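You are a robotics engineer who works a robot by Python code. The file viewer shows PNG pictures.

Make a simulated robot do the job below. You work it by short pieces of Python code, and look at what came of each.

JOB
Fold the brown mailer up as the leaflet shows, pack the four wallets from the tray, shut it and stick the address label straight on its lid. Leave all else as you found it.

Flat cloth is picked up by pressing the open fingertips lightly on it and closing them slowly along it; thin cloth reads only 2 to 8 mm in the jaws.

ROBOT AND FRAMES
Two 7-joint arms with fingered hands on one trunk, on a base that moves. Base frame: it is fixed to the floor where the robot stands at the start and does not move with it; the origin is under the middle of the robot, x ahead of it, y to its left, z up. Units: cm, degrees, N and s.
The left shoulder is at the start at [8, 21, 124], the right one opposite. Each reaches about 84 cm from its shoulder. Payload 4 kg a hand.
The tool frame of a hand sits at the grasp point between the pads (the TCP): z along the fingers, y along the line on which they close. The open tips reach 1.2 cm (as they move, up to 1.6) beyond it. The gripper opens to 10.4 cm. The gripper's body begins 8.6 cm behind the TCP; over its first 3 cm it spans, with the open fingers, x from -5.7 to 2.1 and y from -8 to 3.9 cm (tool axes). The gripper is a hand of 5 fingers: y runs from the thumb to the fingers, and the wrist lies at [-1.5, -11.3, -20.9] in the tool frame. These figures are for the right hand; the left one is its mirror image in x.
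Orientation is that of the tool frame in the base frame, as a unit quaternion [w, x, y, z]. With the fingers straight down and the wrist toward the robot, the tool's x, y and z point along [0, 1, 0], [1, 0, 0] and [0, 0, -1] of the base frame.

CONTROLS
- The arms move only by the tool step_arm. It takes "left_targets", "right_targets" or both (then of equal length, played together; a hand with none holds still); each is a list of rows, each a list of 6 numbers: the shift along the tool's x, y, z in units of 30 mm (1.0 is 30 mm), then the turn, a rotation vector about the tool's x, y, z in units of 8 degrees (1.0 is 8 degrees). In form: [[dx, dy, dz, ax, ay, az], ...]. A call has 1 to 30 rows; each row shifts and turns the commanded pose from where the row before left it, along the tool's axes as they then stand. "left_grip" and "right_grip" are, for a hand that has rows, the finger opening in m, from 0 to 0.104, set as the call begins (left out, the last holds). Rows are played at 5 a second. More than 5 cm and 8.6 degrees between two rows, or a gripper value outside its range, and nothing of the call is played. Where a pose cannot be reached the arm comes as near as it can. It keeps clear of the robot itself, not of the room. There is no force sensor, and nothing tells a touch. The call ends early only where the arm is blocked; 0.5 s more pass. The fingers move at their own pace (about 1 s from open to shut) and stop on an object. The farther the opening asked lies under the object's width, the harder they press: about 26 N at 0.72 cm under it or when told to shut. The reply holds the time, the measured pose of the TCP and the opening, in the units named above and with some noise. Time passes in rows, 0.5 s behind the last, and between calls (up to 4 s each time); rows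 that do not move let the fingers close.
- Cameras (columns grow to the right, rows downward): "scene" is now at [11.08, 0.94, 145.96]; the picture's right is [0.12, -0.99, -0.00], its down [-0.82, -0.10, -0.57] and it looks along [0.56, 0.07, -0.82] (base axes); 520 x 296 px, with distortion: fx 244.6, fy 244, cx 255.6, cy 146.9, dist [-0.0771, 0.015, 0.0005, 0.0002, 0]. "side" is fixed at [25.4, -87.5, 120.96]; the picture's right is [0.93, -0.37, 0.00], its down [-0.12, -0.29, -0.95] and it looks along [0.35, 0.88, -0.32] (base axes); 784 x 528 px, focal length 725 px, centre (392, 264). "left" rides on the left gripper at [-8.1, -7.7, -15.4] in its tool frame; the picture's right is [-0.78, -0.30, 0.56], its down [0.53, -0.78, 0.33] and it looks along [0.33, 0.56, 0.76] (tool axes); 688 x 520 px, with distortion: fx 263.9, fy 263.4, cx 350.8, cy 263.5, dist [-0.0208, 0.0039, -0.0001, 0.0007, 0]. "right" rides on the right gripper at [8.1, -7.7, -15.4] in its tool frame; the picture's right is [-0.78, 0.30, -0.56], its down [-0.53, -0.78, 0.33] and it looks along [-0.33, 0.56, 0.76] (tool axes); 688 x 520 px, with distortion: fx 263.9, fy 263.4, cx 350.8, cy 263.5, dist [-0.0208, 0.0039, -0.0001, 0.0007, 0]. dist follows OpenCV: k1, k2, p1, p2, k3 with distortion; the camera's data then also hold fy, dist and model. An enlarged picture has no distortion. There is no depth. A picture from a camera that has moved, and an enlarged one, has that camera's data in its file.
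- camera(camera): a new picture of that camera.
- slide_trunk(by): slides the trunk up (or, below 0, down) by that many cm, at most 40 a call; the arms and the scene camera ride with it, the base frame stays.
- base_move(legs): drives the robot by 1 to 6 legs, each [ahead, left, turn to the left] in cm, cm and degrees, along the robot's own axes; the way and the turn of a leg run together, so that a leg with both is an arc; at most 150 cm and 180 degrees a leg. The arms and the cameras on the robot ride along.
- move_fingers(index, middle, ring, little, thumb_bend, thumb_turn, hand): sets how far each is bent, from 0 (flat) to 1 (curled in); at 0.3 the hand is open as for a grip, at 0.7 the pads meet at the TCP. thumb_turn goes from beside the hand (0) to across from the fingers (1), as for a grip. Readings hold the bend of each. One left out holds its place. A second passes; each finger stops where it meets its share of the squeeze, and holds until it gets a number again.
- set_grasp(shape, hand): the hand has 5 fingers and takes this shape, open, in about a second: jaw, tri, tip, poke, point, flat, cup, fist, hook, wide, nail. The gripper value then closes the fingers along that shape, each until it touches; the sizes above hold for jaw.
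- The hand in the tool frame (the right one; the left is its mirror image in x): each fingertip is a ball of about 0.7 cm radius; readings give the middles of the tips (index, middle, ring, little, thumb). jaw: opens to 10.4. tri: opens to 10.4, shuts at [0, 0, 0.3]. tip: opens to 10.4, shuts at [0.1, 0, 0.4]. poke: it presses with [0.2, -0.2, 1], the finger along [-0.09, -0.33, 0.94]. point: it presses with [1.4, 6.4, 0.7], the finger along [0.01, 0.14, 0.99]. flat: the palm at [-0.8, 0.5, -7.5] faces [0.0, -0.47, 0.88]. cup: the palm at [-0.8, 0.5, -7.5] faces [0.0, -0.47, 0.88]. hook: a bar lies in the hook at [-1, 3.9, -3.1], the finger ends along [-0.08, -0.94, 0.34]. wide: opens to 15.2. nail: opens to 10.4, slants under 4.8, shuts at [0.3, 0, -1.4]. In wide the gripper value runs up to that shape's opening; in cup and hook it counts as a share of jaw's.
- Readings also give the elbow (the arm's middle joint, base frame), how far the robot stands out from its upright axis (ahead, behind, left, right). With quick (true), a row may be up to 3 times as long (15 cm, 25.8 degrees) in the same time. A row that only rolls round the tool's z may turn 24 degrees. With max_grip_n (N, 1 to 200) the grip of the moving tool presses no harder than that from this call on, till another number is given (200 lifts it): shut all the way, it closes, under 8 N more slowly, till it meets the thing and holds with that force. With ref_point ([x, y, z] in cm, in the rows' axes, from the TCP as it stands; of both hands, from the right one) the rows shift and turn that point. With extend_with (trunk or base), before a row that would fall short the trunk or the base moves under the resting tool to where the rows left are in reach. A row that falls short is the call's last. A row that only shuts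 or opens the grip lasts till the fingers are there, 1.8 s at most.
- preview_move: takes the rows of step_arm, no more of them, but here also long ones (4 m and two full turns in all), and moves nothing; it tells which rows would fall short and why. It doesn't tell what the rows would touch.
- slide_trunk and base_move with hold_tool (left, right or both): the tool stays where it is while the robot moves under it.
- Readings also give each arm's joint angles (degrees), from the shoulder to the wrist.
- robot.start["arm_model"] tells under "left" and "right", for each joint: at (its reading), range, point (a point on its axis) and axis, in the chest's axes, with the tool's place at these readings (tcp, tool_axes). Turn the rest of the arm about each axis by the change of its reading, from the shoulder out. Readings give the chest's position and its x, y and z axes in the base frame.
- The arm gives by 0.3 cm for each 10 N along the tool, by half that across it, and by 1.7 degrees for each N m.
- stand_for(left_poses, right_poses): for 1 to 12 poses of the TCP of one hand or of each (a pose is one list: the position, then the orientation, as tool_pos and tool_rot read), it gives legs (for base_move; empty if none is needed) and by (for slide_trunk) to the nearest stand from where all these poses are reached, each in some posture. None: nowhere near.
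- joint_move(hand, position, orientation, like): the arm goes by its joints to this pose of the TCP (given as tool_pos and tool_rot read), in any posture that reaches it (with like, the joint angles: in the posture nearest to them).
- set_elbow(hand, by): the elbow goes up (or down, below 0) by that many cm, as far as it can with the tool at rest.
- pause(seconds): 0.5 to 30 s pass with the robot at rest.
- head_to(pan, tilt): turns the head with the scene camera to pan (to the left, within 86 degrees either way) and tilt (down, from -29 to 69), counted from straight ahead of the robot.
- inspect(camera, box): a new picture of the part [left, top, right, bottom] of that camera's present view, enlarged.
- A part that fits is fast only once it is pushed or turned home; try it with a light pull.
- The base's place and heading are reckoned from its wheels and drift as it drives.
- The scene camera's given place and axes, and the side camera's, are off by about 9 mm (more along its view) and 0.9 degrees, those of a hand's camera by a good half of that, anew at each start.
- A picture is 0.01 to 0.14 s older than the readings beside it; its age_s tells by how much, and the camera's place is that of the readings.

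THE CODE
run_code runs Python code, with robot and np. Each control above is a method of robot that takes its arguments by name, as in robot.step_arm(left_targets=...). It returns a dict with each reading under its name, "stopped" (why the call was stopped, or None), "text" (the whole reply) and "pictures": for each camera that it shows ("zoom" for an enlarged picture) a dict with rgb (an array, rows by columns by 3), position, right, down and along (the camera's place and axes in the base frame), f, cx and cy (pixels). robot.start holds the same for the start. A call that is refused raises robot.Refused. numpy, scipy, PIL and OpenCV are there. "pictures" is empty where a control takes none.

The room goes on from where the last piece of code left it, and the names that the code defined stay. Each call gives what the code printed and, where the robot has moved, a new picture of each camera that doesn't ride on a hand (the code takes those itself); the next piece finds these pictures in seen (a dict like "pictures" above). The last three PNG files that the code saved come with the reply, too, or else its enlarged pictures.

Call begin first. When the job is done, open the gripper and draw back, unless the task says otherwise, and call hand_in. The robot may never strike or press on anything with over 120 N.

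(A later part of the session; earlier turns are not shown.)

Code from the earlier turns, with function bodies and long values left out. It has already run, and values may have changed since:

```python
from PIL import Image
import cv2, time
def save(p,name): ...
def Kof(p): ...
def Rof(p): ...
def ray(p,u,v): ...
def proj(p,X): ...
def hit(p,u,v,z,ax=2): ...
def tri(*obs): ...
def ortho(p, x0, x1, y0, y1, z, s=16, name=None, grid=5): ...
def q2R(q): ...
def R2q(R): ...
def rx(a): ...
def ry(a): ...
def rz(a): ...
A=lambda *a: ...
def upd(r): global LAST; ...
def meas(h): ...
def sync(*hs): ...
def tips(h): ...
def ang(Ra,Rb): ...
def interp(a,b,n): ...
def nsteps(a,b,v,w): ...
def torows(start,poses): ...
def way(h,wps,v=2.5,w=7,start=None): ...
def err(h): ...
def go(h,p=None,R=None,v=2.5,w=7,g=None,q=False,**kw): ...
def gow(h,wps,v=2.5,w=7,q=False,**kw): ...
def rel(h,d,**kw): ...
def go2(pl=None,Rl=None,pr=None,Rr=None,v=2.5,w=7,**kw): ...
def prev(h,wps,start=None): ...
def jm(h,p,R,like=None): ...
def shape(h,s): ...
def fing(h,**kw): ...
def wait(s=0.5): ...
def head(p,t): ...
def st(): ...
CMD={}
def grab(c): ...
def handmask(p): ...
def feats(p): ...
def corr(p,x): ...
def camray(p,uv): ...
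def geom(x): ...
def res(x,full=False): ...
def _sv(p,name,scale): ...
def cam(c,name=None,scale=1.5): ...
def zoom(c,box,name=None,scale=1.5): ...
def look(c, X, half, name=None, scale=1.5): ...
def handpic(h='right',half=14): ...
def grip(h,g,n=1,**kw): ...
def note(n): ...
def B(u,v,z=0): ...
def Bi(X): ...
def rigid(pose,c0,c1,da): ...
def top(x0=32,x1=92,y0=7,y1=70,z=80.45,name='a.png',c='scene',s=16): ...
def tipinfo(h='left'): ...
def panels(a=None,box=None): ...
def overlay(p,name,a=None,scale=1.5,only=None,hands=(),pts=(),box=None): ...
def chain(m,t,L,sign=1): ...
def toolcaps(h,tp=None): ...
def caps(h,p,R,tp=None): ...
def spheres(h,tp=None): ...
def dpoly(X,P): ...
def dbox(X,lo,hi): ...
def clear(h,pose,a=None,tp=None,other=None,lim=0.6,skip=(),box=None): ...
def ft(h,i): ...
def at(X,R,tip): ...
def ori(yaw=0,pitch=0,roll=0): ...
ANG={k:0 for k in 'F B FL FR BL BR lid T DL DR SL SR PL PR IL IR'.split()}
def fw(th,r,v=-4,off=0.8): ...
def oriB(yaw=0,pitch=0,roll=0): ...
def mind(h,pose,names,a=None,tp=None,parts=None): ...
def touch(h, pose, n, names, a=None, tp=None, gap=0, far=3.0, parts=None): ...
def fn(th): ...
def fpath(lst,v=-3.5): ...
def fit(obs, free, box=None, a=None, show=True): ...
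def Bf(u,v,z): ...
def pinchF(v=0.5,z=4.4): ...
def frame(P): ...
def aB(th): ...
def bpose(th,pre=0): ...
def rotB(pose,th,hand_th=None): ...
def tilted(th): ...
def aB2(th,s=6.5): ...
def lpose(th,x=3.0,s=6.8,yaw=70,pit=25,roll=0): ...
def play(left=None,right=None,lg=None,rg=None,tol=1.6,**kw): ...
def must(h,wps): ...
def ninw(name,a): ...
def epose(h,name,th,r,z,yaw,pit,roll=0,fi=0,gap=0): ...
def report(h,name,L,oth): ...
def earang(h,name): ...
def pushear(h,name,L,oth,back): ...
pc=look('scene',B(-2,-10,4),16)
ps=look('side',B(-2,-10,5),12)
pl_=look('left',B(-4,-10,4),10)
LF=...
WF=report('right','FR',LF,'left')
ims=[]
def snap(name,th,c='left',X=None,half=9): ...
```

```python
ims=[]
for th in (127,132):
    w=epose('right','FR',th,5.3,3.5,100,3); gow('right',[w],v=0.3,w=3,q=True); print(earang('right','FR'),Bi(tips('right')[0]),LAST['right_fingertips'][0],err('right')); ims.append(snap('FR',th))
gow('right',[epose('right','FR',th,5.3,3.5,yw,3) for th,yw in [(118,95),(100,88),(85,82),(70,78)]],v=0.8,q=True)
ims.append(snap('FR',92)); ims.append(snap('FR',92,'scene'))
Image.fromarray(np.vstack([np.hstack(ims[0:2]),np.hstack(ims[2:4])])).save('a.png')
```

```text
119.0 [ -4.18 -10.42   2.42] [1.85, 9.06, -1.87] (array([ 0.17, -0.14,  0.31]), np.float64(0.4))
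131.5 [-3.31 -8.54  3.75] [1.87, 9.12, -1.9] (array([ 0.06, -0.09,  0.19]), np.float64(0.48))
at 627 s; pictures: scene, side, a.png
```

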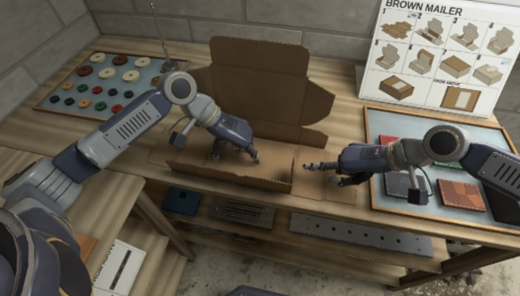

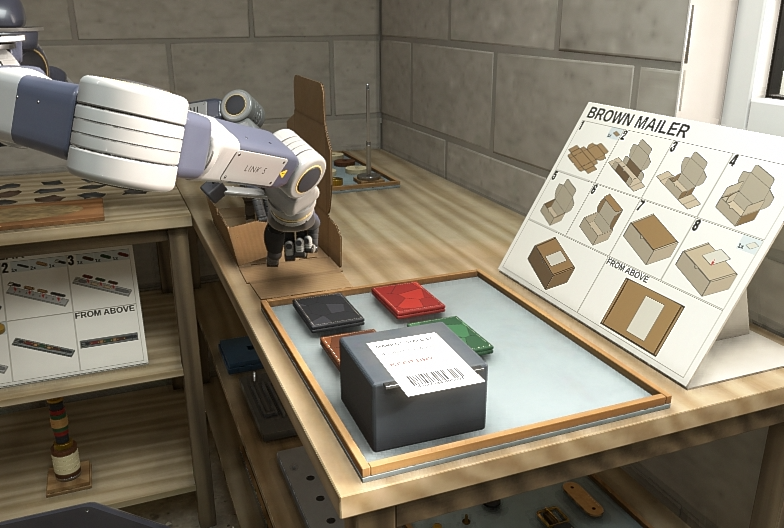

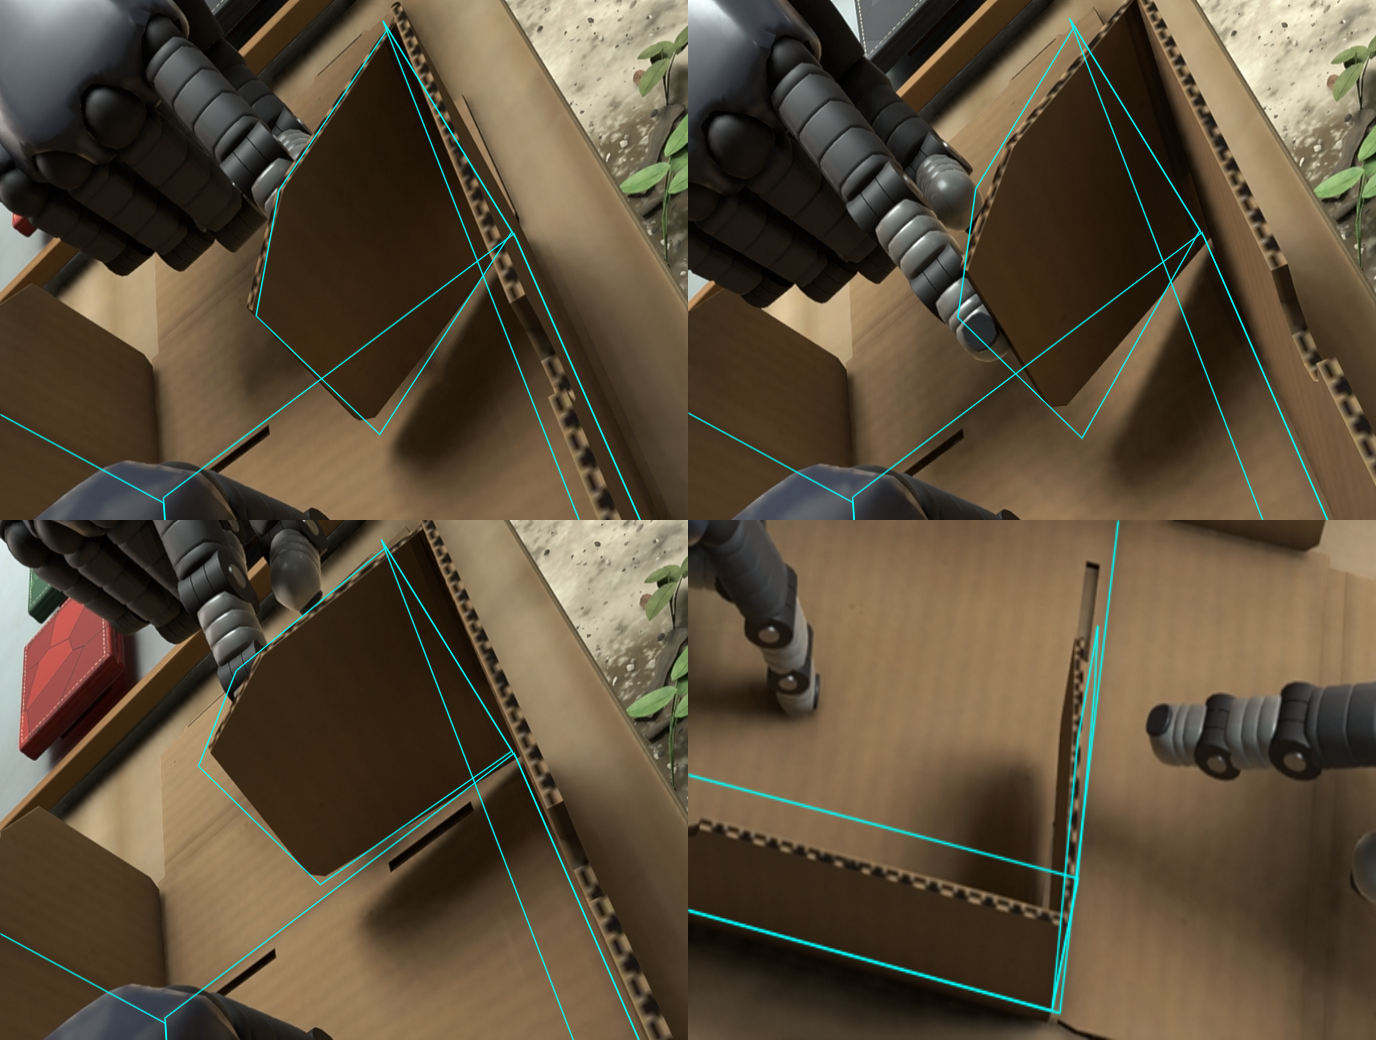

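```python
ANG.update(FR=93,F=78)
rel('right',[0,-1,7],q=True); shape('right','point'); wait(); print(LAST['right_fingertips'])
def epull(h,name,th,r,z,yaw,pit,gap=0):
    a={name:th}; P=panels(a)[name]; ex=(P[1]-P[0])/np.linalg.norm(P[1]-P[0]); X=P[0]+ex*r; X[2]=80.3+z
    sg=1 if h=='right' else -1
    return touch(h,at(X,oriB(sg*yaw,pit,0),ft(h,0)),ninw(name,a),[name],a,far=1.6,gap=gap,parts=['ix'])
L=[(104,4.8,4.6,88,-10),(90,4.8,4.6,82,-10),(70,4.8,4.6,68,-10),(50,4.8,4.6,52,-10),(30,4.8,4.6,38,-10),(10,4.8,4.6,28,-10),(-14,4.8,4.6,20,-10)]
W=[]
for q in L:
    w=epull('right','FR',*q); W.append(w); print(q,Bi(w[0]+w[1]@ft('right',0)),clear('right',w,{'FR':min(q[0],93)},other=CMD['left'],lim=0.9))
W0=[(W[0][0]+A(0,0,6),W[0][1])]; must('right',W0+W)
gow('right',W0); gow('right',W[:1],v=1); gow('right',W[1:],v=0.7,w=5); print(LAST['right_fingertips'][0])
pc=look('scene',B(-4,-10,4),16); overlay(pc,'a.png',{'FR':-10},scale=2)
gow('right',[epull('right','FR',15,4.8,4.6,28,-10)],v=0.7); rel('right',[0,0,6],v=1.5)
pc=look('scene',B(-4,-10,4),16); overlay(pc,'b.png',{'FR':0},scale=2)
```

```text
[[1.29, 5.89, 0.3], [-0.92, -0.65, -5.83], [-2.39, -0.97, -6.28], [-3.67, -1.04, -6.67], [1.84, 3.06, -2.56]]
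(104, 4.8, 4.6, 88, -10) [-3.48 -9.05  4.53] th3/FR:-0.7 md1/FR:0.7 md2/FR:0.8
(90, 4.8, 4.6, 82, -10) [ -3.02 -10.46   4.6 ] ix2/FR:0 ix3/FR:0.2 th3/FR:0.3 ix1/FR:0.9
(70, 4.8, 4.6, 68, -10) [ -3.08 -12.57   4.65] ix2/FR:-0 ix3/FR:0.1 th3/FR:0.4
(50, 4.8, 4.6, 52, -10) [ -3.9  -14.38   4.65] ix3/FR:0 ix2/FR:0.1 th3/FR:0.4
(30, 4.8, 4.6, 38, -10) [ -5.26 -15.64   4.62] ix3/FR:-0 ix2/FR:0.2 th3/FR:0.4
(10, 4.8, 4.6, 28, -10) [ -6.93 -16.28   4.59] ix3/FR:0 ix2/FR:0.2 th3/FR:0.6
(-14, 4.8, 4.6, 20, -10) [ -8.94 -16.18   4.58] ix3/FR:0 ix2/FR:0.2 th3/FR:0.8
right at [49.05 23.46 92.3 ] err [0.03 0.01 0.15] 0.61
right at [48.97 23.35 86.31] err [-0.05 -0.1   0.16] 0.61
right at [37.51 18.95 86.46] err [ 0.07 -0.16  0.26] 0.56
[1.42, 6.24, 0.0]
right at [40.07 18.06 86.3 ] err [-0.01 -0.04  0.32] 0.56
right at [40.06 18.06 92.21] err [-0.02 -0.04  0.23] 0.81
at 646 s; pictures: scene, side, a.png, b.png
```

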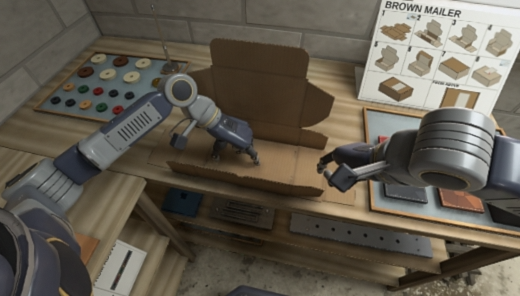

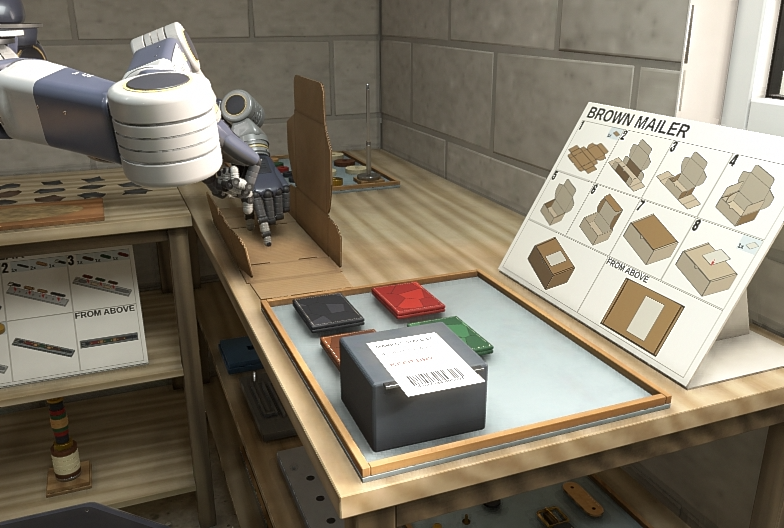

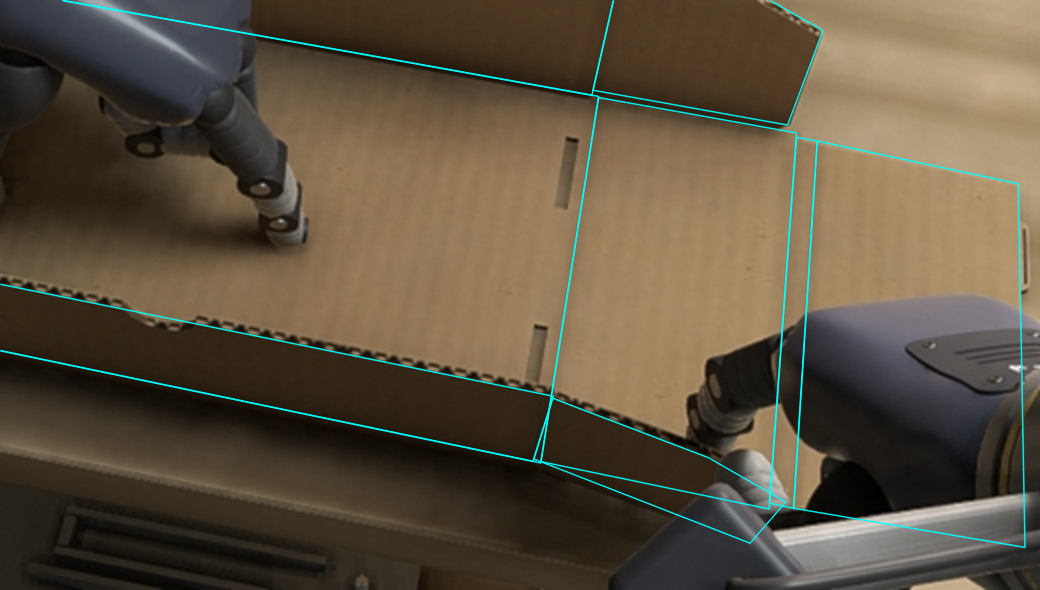

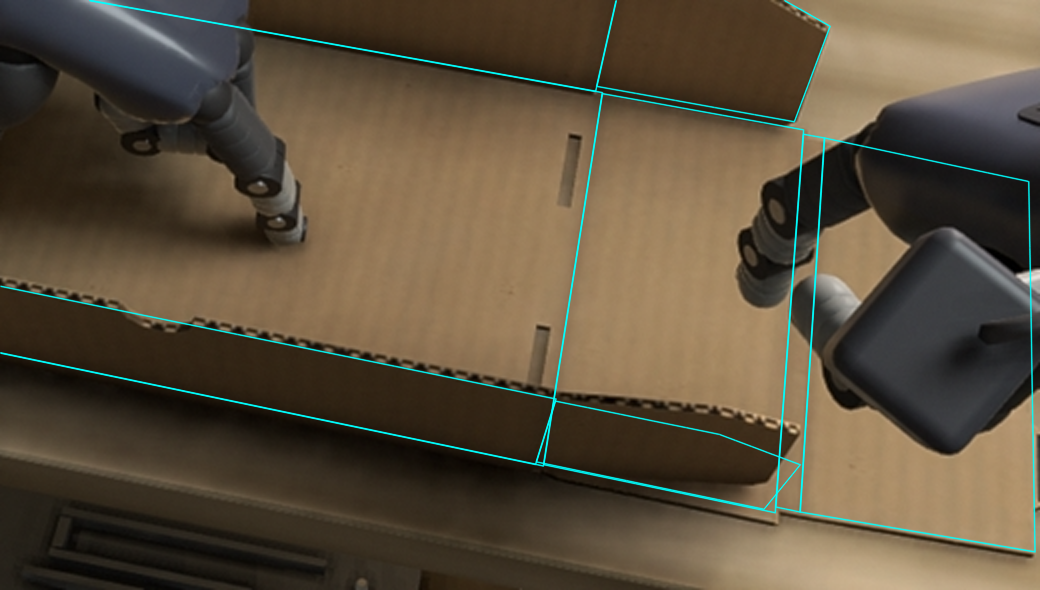

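```python
ANG.update(FR=7,F=80)
def holdL(u,v,yaw,g=None,z=0.4):
    rel('left',[0,0,3],v=1,q=True); rel('left',[0,0,8],q=True)
    shape('left','tip')
    if g: grip('left',g,2)
    wl=(B(u,v,z),oriB(yaw)); print('hold',clear('left',(wl[0]+A(0,0,1),wl[1]),lim=1.2,skip=['base','SL','IL','PL']))
    gow('left',[(wl[0]+A(0,0,11),wl[1]),(wl[0]+A(0,0,1.4),wl[1])],q=True); gow('left',[wl],v=0.4)
holdL(-0.5,23,-35,9,0.3)
fing('right',index=0.1); wait(); tp=ft('right',0); RR=oriB(25,12)
P=[touch('right',at(fw(th,r,4),RR,tp),fn(th),['F'],{'F':th}) for th,r in [(65,5.8),(80,5.8),(95,5.7),(105,5.6),(115,5.4),(124,5.2),(132,5.0)]]
W=[(CMD['right'][0]+A(-4,0,2),ori(25,5)),(P[0][0]+A(-1,0,8),RR)]
must('right',W+P)
gow('right',W+P[:1]); gow('right',P[1:],v=0.6); print(Bi(tips('right')[0]),err('left'))
ps=look('side',B(-4,0,5),16); overlay(ps,'a.png',{'F':130,'FR':0},only=['F','FR','FL','base'])
P=[touch('right',at(fw(th,r,4),RR,tp),fn(th),['F'],{'F':th}) for th,r in [(120,5.1),(105,5.3),(90,5.5),(72,5.8)]]
gow('right',P,v=0.8); gow('right',[(CMD['right'][0]+A(-1,-3,8),RR),(A(42,8,98),ori(50,8))])
ps=look('side',B(-2,0,5),16); overlay(ps,'b.png',{'F':90},only=['F','FR','FL','base','B','BR'])
```

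```text
hold ix3/table:0.2
left at [51.7  61.13 81.24] err [ 0.19 -0.13  0.64] 0.26
Traceback (most recent call last):
  File "code81", line 13, in <module>
    must('right',W+P)
    ~~~~^^^^^^^^^^^^^
  File "code68", line 20, in must
    if 'every row' not in t: raise RuntimeError(t[:400])
                             ^^^^^^^^^^^^^^^^^^^^^^^^^^^
RuntimeError: right hand would fall short: row 1, 2, 3 (row 1: the arm would meet the robot's body; short by 0.5 cm and 2.0 degrees; another posture of the arm reaches the last pose; with extend_with the robot looks for a place from which the rows are in reach)
at 658 s; pictures: scene, side
```

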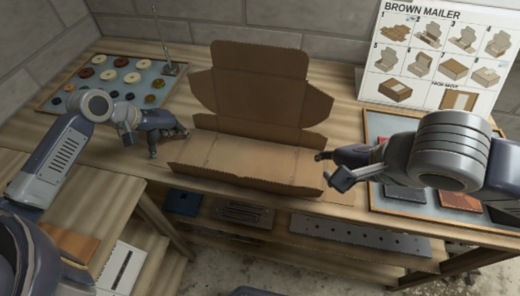

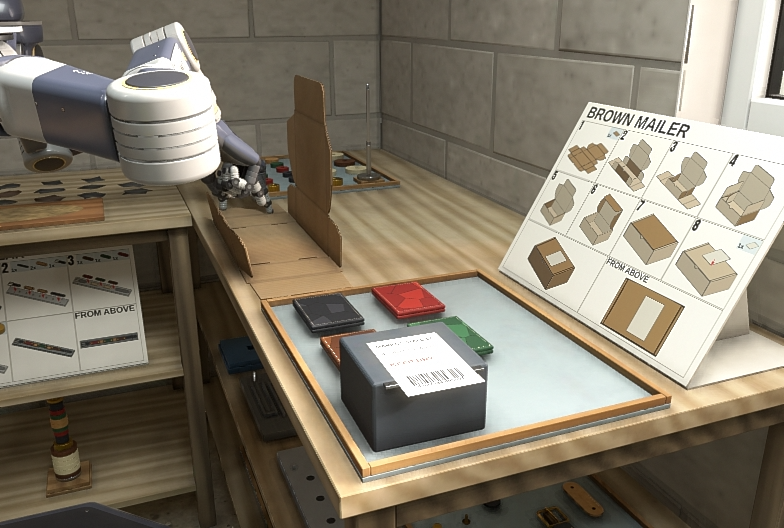

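```python
RR=oriB(32,8)
P=[touch('right',at(fw(th,r,3),RR,tp),fn(th),['F'],{'F':th}) for th,r in [(68,5.8),(80,5.8),(95,5.7),(105,5.6),(115,5.4),(124,5.2),(132,5.0)]]
W=[(A(39,17,95),ori(42,4)),(P[0][0]+A(-0.5,0,7),RR)]
must('right',W+P)
gow('right',W+P[:1]); gow('right',P[1:],v=0.6); print(Bi(tips('right')[0]),err('left'))
ps=look('side',B(-4,0,5),16); overlay(ps,'a.png',{'F':130,'FR':0},only=['F','FR','FL','base'])
P=[touch('right',at(fw(th,r,3),RR,tp),fn(th),['F'],{'F':th}) for th,r in [(120,5.1),(105,5.3),(90,5.5),(72,5.8)]]
gow('right',P,v=0.8); gow('right',[(CMD['right'][0]+A(-0.5,-3,8),RR),(A(42,8,98),ori(50,8))])
ps=look('side',B(-2,0,5),16); overlay(ps,'b.png',{'F':90},only=['F','FR','FL','base','B','BR'])
```

```text
right at [34.38 36.25 83.16] err [-0.18 -0.13  0.21] 0.77
right at [40.11 36.13 82.41] err [-0.12 -0.16  0.29] 0.76
[-4.61  3.26  5.41] (array([ 0.16, -0.1 ,  0.88]), np.float64(0.35))
right at [34.23 36.23 83.37] err [-0.02 -0.15  0.45] 0.61
right at [42.12  7.83 98.35] err [ 0.12 -0.17  0.35] 0.46
at 673 s; pictures: scene, side, a.png, b.png
```

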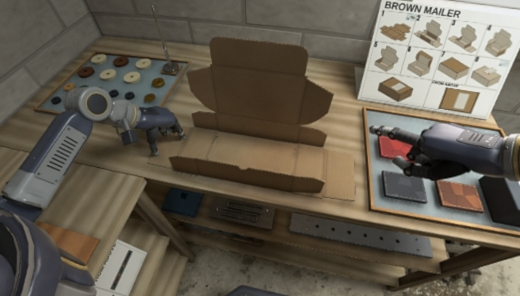

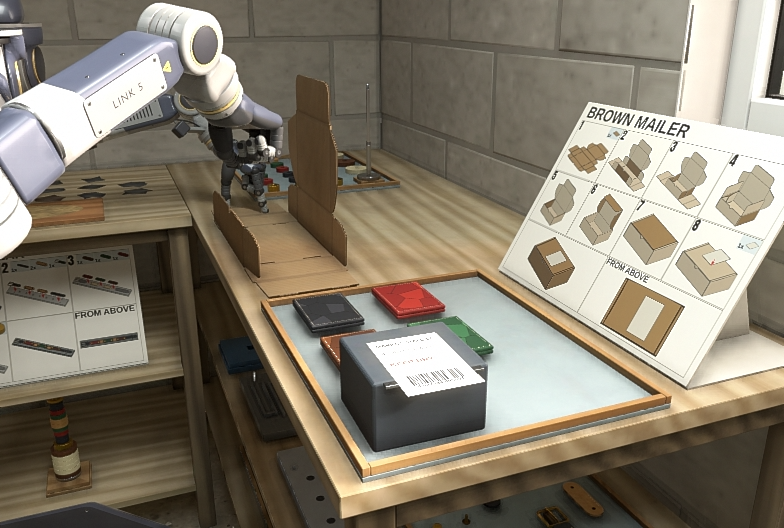

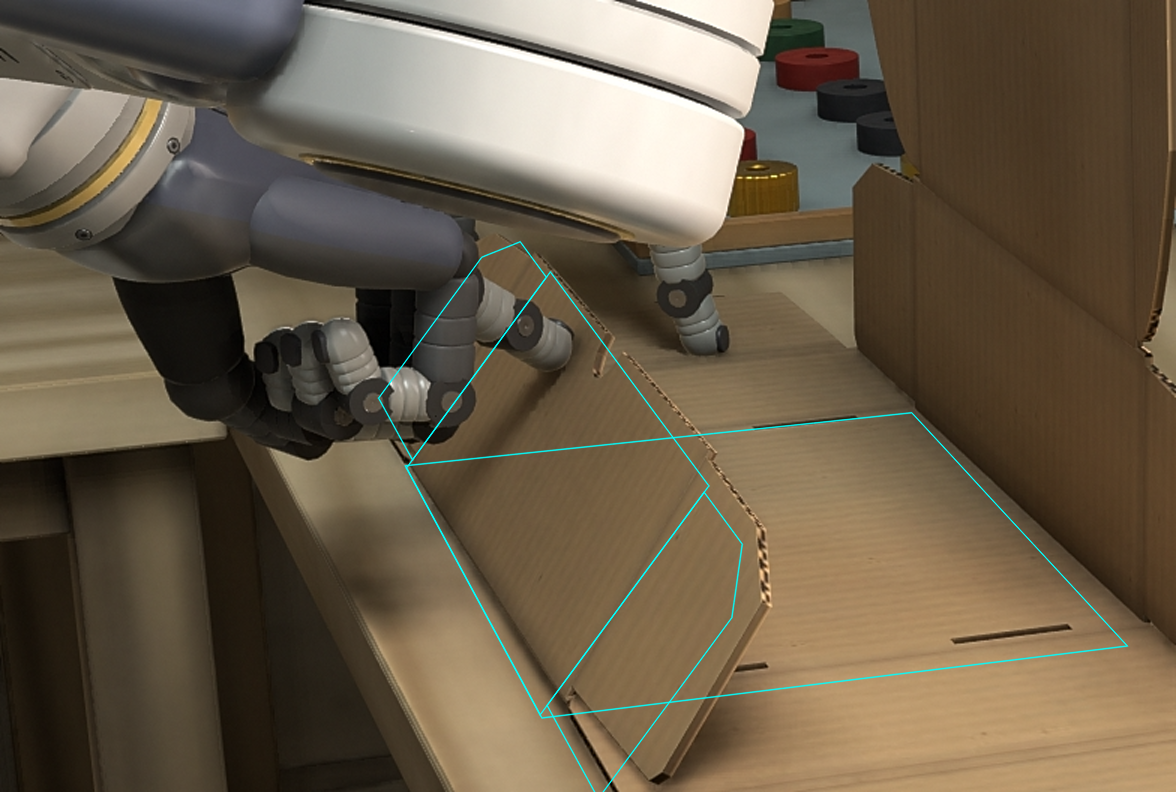

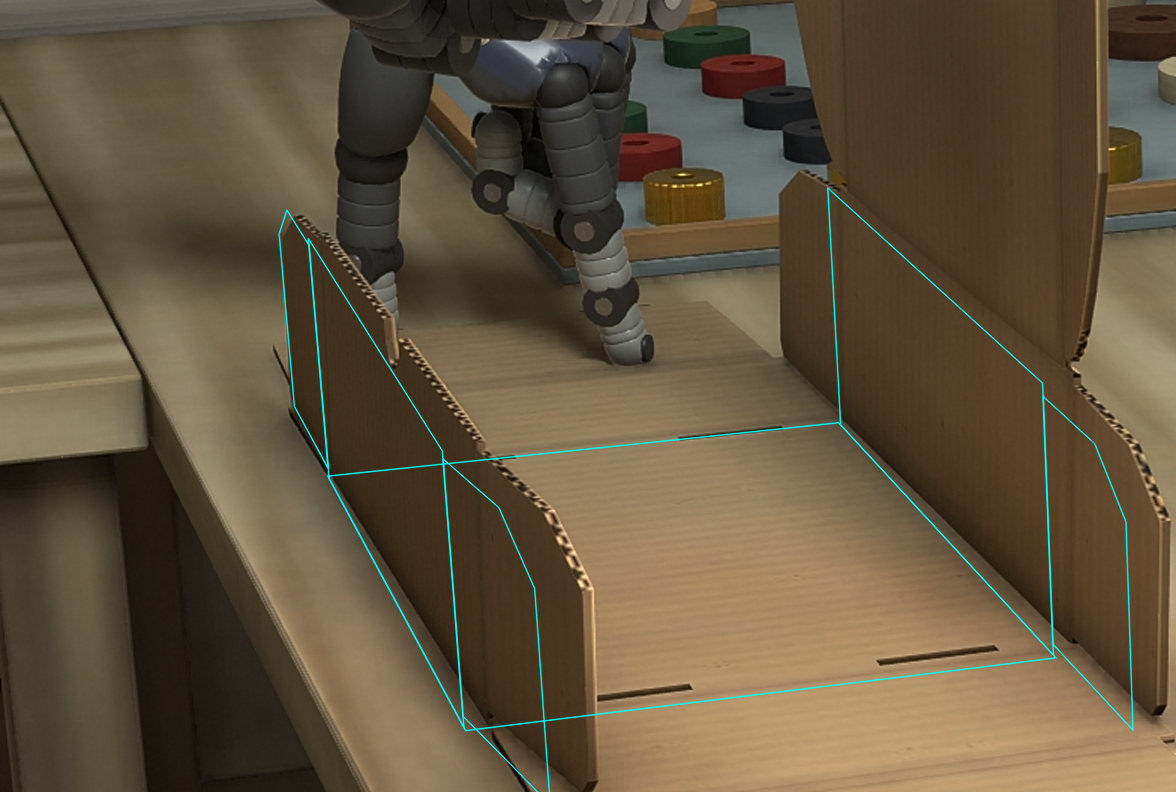

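```python
BOX={'c':A(52.0,38.25,80.3),'a':0.8}; ANG.update(F=92,FR=7)
holdL(-1.5,3.5,-85)
ps=look('side',B(0,-5,5),16); overlay(ps,'a.png',only=['F','FR','FL','base','B','BR','SR','IR'])
pl_=look('left',B(-2,-10,4),12); overlay(pl_,'b.png',only=['F','FR','base','B','BR'])
pc=look('scene',B(0,-5,4),26); overlay(pc,'c.png',scale=2);
```

```text
hold ix3/table:0.4
left at [50.49 41.77 80.99] err [0.04 0.04 0.29] 0.18
at 681 s; pictures: scene, side, a.png, b.png, c.png
```

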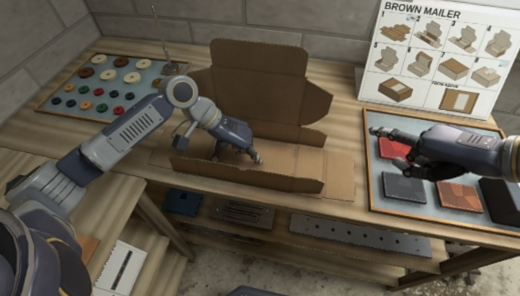

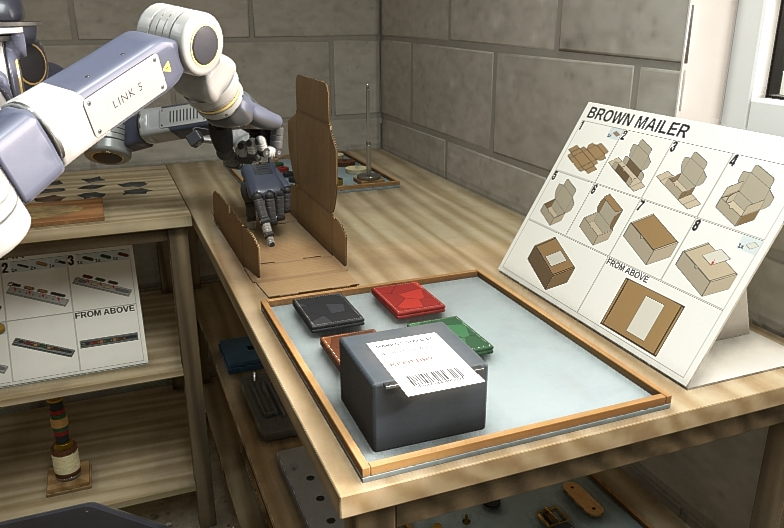

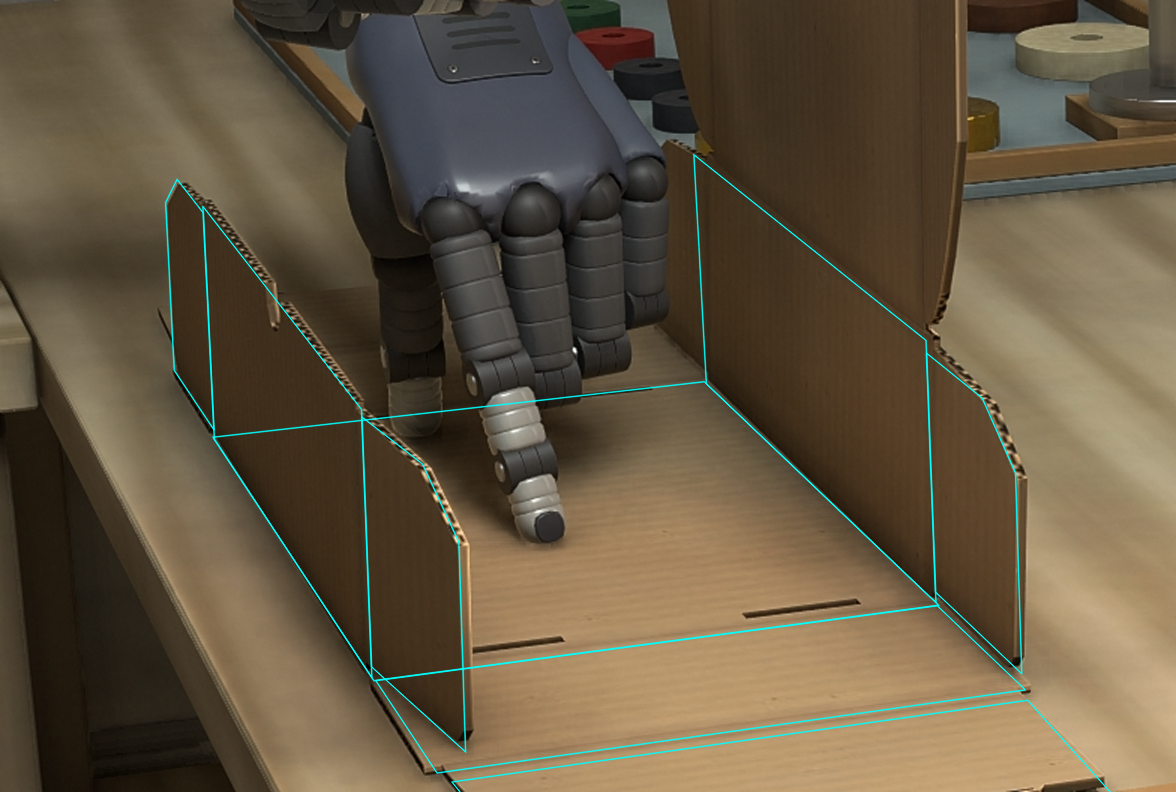

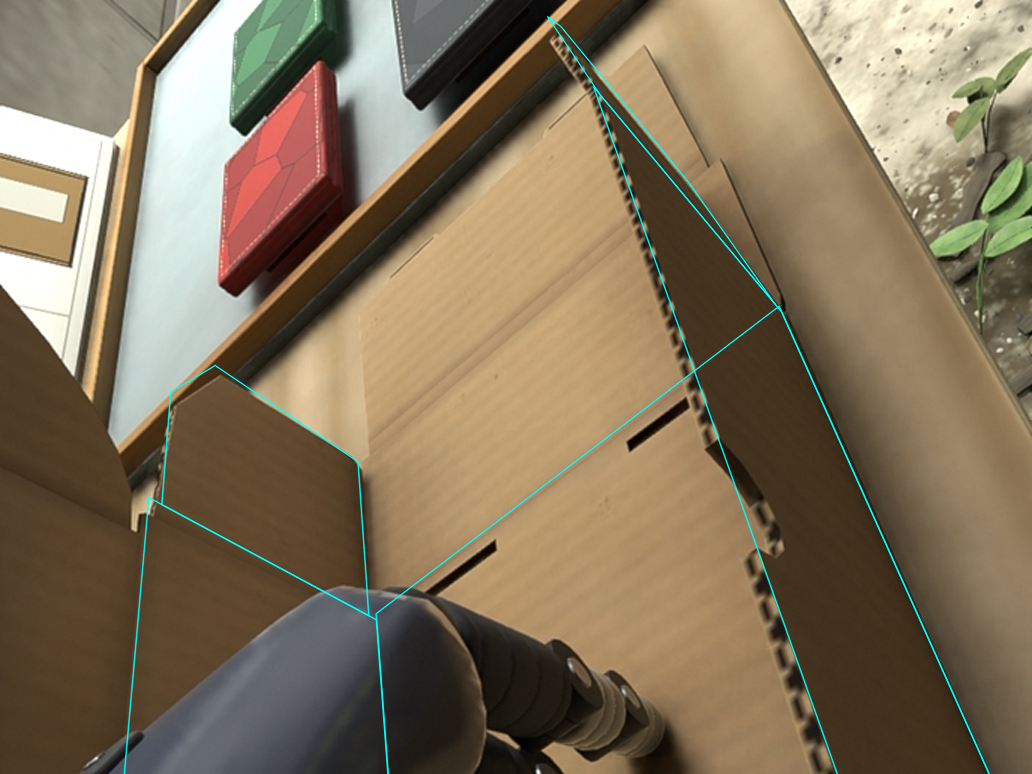

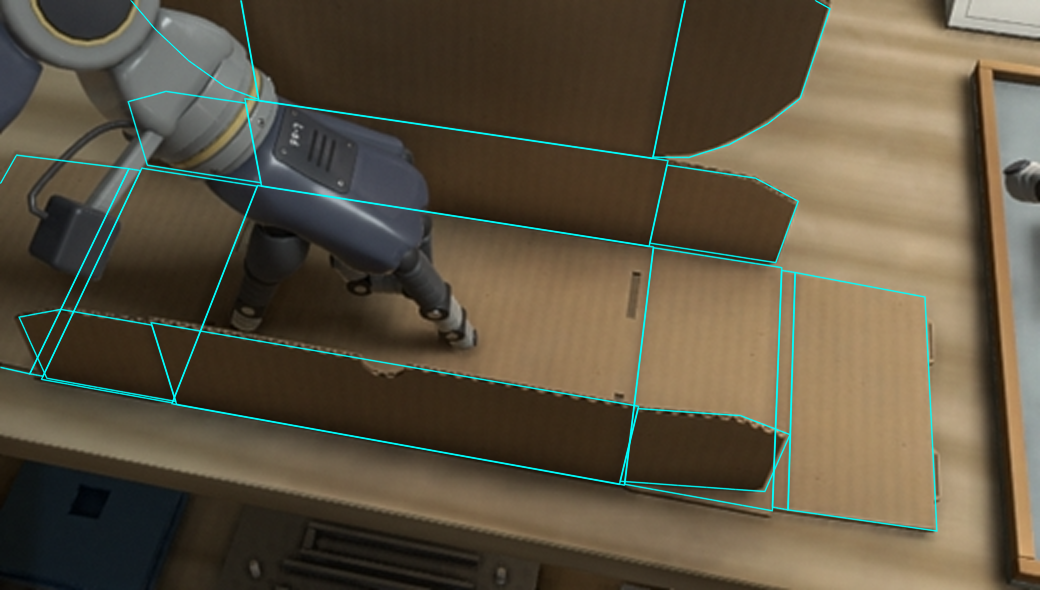

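```python
ANG.update(F=92,B=89.5)
fing('right',index=0.0); wait(); print(LAST['right_fingertips'][0])
LF=[(-10,5.0,3.0,45,3),(8,5.0,3.0,45,3),(25,5.0,3.0,50,3),(42,5.0,3.0,58,3),(60,5.0,3.0,68,3),(80,5.0,3.0,80,3),(98,5.0,3.0,90,3),(110,5.1,3.0,97,3),(119,5.3,3.0,102,3)]
WF=report('right','FR',LF,'left')
W0=[(WF[0][0]+A(0,0,7),WF[0][1]),WF[0]]; must('right',W0+WF)
gow('right',W0); gow('right',WF[1:],v=0.6,w=4,q=True); print(earang('right','FR'),Bi(tips('right')[0]),LAST['right_fingertips'][0]); ims=[snap('FR',119),snap('FR',119,'scene')]
gow('right',[WF[7],WF[6],WF[5],WF[4]],v=0.9,q=True)
ims+=[snap('FR',87),snap('FR',87,'scene')]
Image.fromarray(np.vstack([np.hstack(ims[0:2]),np.hstack(ims[2:4])])).save('a.png')
```

```text
[1.04, 9.64, -2.52]
(-10, 5.0, 3.0, 45, 3) [ -9.21 -16.35   3.02] ix3/FR:0 ix2/FR:0.6
(8, 5.0, 3.0, 45, 3) [ -7.65 -16.6    3.02] ix3/FR:-0
(25, 5.0, 3.0, 50, 3) [ -6.18 -16.38   3.02] ix3/FR:-0
(42, 5.0, 3.0, 58, 3) [ -4.84 -15.75   3.02] ix3/FR:-0
(60, 5.0, 3.0, 68, 3) [ -3.69 -14.7    3.01] ix3/FR:-0
(80, 5.0, 3.0, 80, 3) [ -2.85 -13.19   3.  ] ix3/FR:-0
(98, 5.0, 3.0, 90, 3) [ -2.58 -11.66   3.  ] ix3/FR:-0
(110, 5.1, 3.0, 97, 3) [ -2.57 -10.59   2.99] ix3/FR:0
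(119, 5.3, 3.0, 102, 3) [-2.6  -9.72  2.99] ix3/FR:-0
right at [37.2  14.25 80.59] err [0.05 0.01 0.29] 0.63
118.0 [-2.25 -9.6   3.43] [0.86, 9.79, -2.75]
at 699 s; pictures: scene, side, a.png
```

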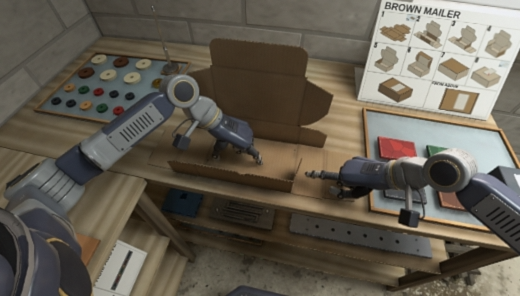

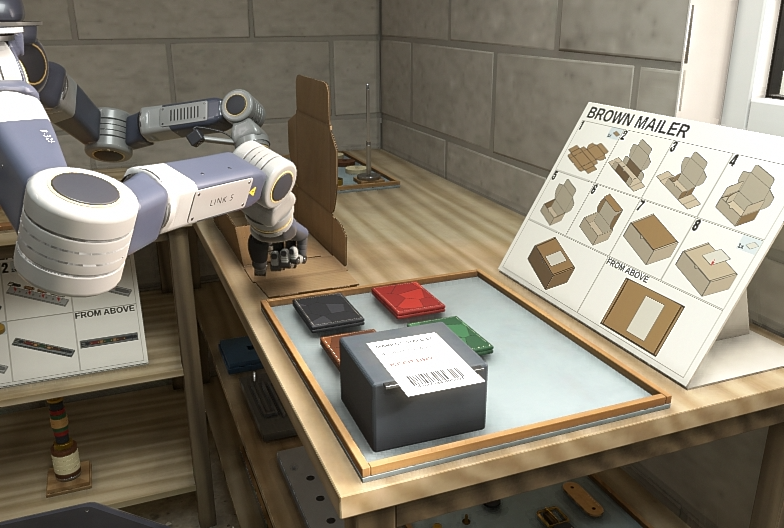

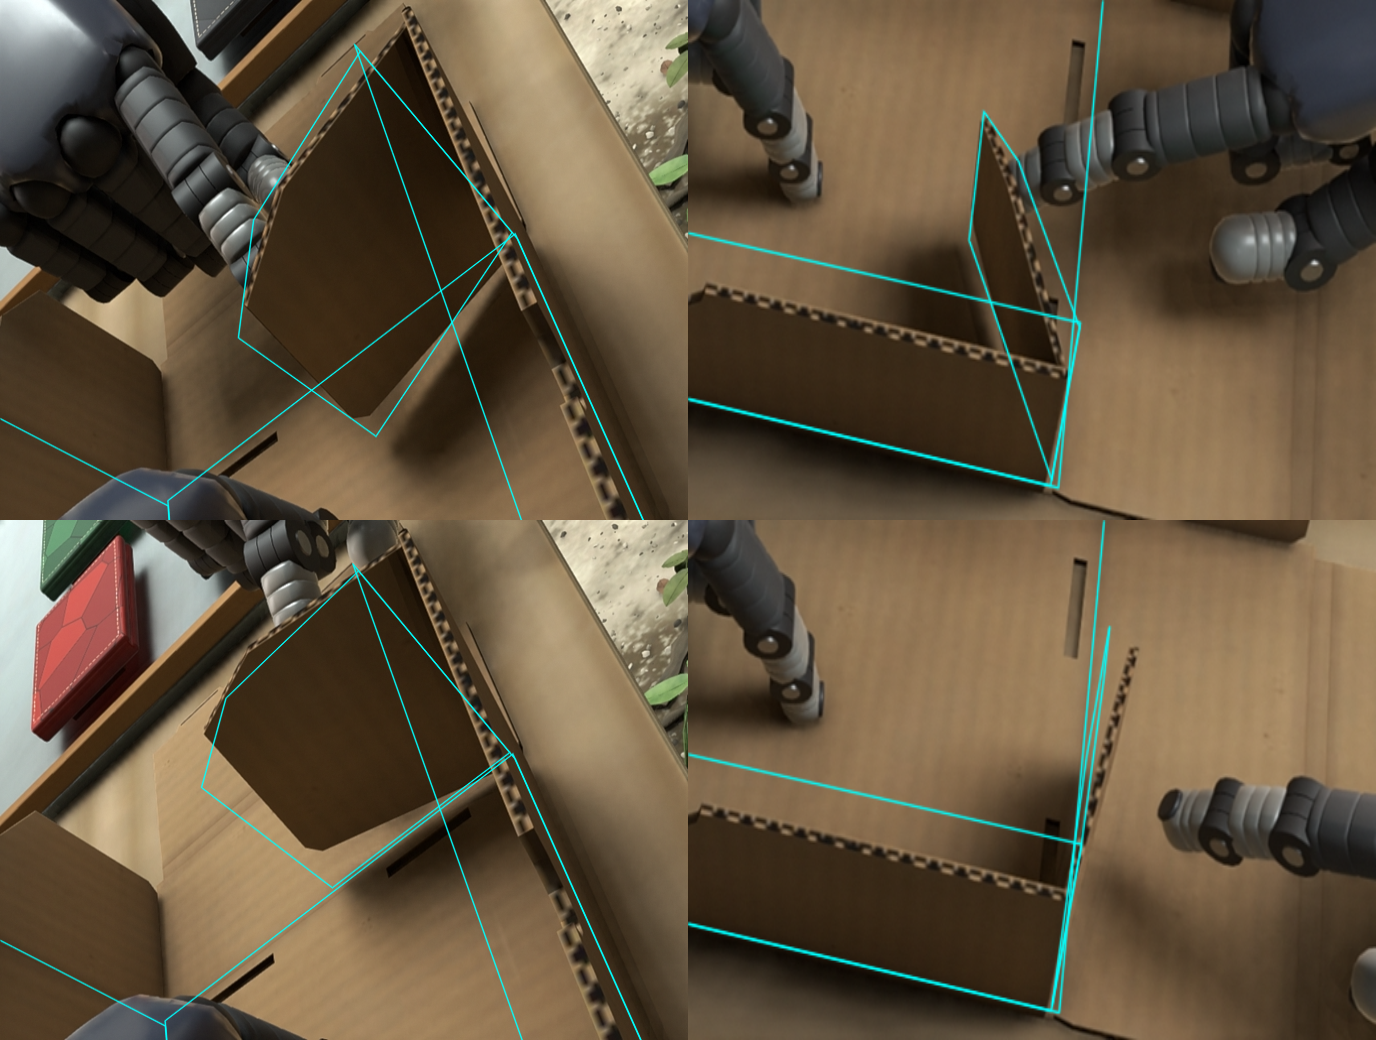

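```python
ANG.update(F=80,FR=80)
LF=[(70,5.0,3.2,76,3),(85,5.0,3.2,84,3),(100,5.0,3.2,92,3),(112,5.0,3.2,98,3),(122,5.1,3.2,102,3),(130,5.2,3.2,104,3)]
WF=report('right','FR',LF,'left')
gow('right',WF,v=0.6,w=4,q=True); print(earang('right','FR'),Bi(tips('right')[0]),LAST['right_fingertips'][0]); ims=[snap('FR',130),snap('FR',130,'scene')]
gow('right',WF[::-1][1:],v=0.9,q=True)
ims+=[snap('FR',91),snap('FR',91,'scene')]
Image.fromarray(np.vstack([np.hstack(ims[0:2]),np.hstack(ims[2:4])])).save('a.png')
```

```text
(70, 5.0, 3.2, 76, 3) [ -3.38 -14.12   3.15] ix3/FR:0
(85, 5.0, 3.2, 84, 3) [ -2.87 -12.81   3.19] ix3/FR:-0
(100, 5.0, 3.2, 92, 3) [ -2.73 -11.41   3.22] ix3/FR:-0
(112, 5.0, 3.2, 98, 3) [ -2.89 -10.3    3.24] ix3/FR:-0
(122, 5.1, 3.2, 102, 3) [-3.12 -9.36  3.26] ix3/FR:0
(130, 5.2, 3.2, 104, 3) [-3.42 -8.64  3.26] ix3/FR:-0
130.0 [-3.29 -8.4   3.86] [1.12, 9.88, -2.78]
at 711 s; pictures: scene, side, a.png
```

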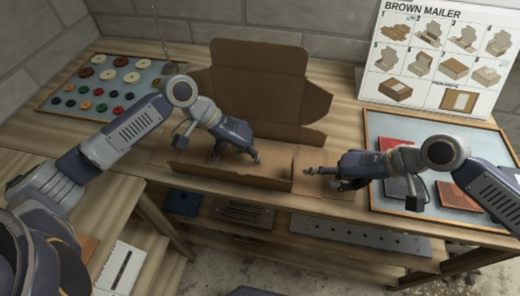

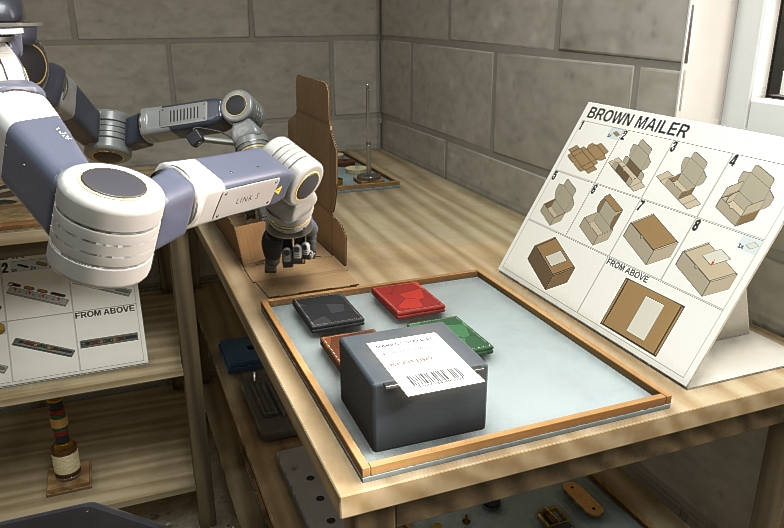

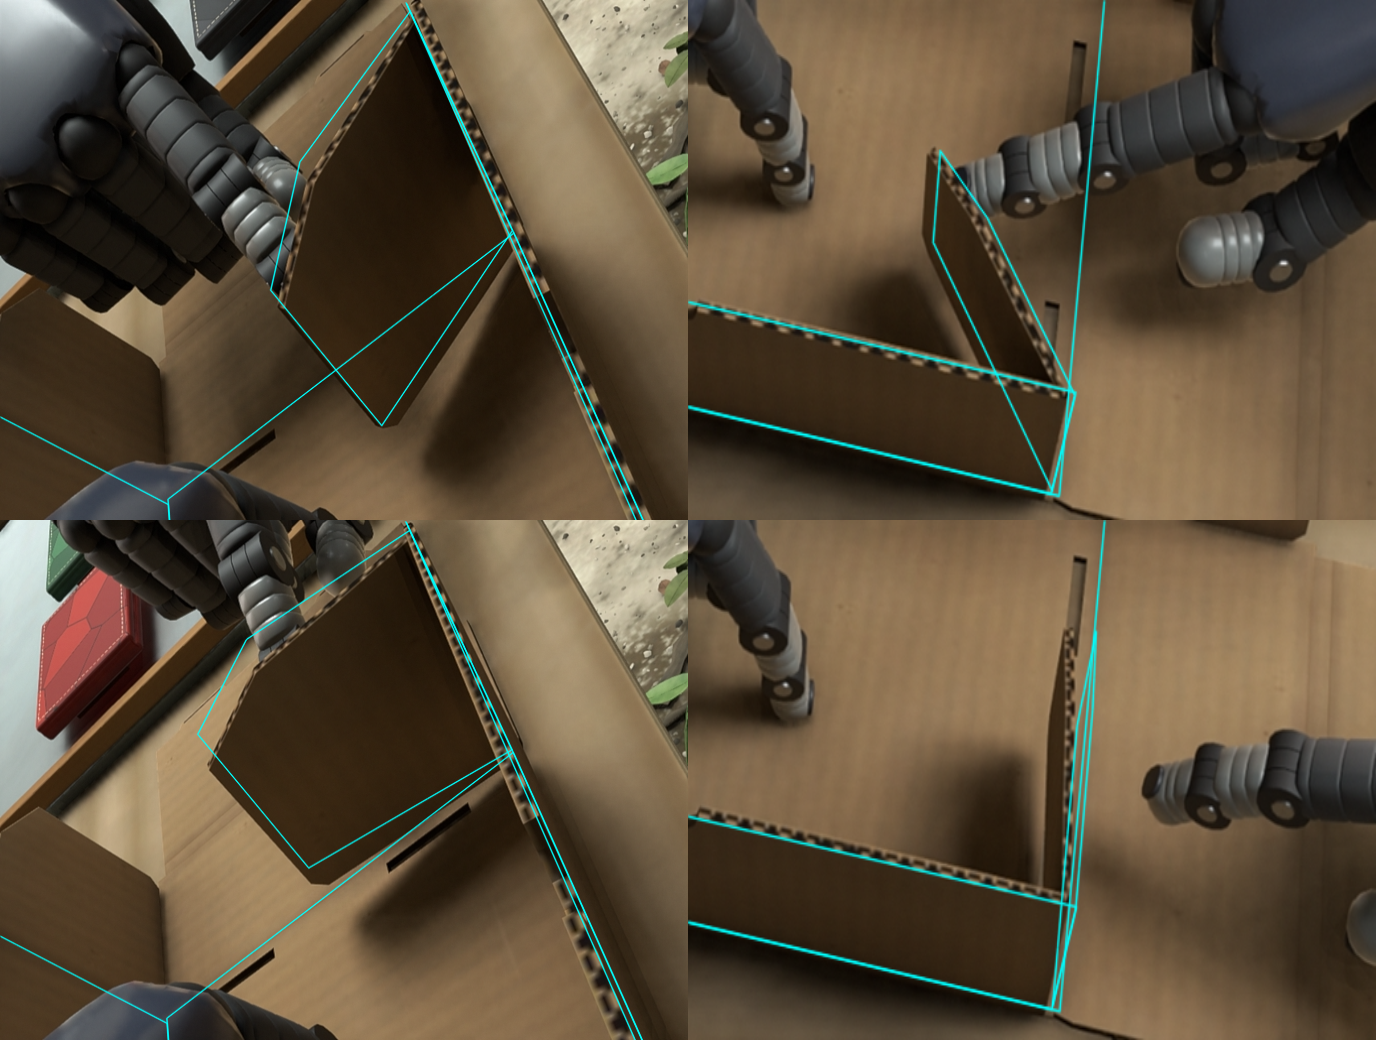

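```python
import inspect as _i
names=[k for k,v in globals().items() if callable(v) and getattr(v,'__module__',None) in ('__main__',None,'builtins') and hasattr(v,'__code__')]
ANG['FR']=96; ANG['F']=81.5
print(Bi(tips('right')[0]))
rel('right',[0,-1.5,2],v=1,q=True); rel('right',[0,-1,8],q=True)
p=look('scene',B(0,0,3),24); overlay(p,'a.png',scale=2)
p=look('side',B(0,0,3),22); overlay(p,'b.png',scale=1.5)
L=[(-15,5.2,3.3,100,8),(0,5.2,3.3,100,8),(20,5.2,3.3,100,8),(40,5.2,3.3,95,6),(60,5.2,3.3,88,5),(80,5.1,3.3,78,3),(100,5.1,3.3,68,3),(118,5.1,3.3,60,3),(130,5.1,3.3,55,3)]
W=report('right','BR',L,'left')
```

```text
[ -3.29 -14.21   3.44]
(-15, 5.2, 3.3, 100, 8) [ 10.09 -16.28   3.29] ix2/BR:0 ix3/BR:0.2 ix1/BR:0.8
(0, 5.2, 3.3, 100, 8) [  8.48 -16.75   3.29] ix3/BR:-0 ix2/BR:0.1
(20, 5.2, 3.3, 100, 8) [  6.65 -16.72   3.29] ix3/BR:0 ix2/BR:0.5
(40, 5.2, 3.3, 95, 6) [  4.94 -16.06   3.29] ix3/BR:0 ix2/BR:0.8
(60, 5.2, 3.3, 88, 5) [  3.56 -14.85   3.3 ] ix3/BR:0
(80, 5.1, 3.3, 78, 3) [  2.77 -13.23   3.3 ] ix3/BR:0
(100, 5.1, 3.3, 68, 3) [  2.49 -11.45   3.3 ] ix3/BR:0
(118, 5.1, 3.3, 60, 3) [ 2.78 -9.85  3.3 ] ix3/BR:0
(130, 5.1, 3.3, 55, 3) [ 3.24 -8.87  3.3 ] ix3/BR:0
at 717 s; pictures: scene, side, a.png, b.png
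```

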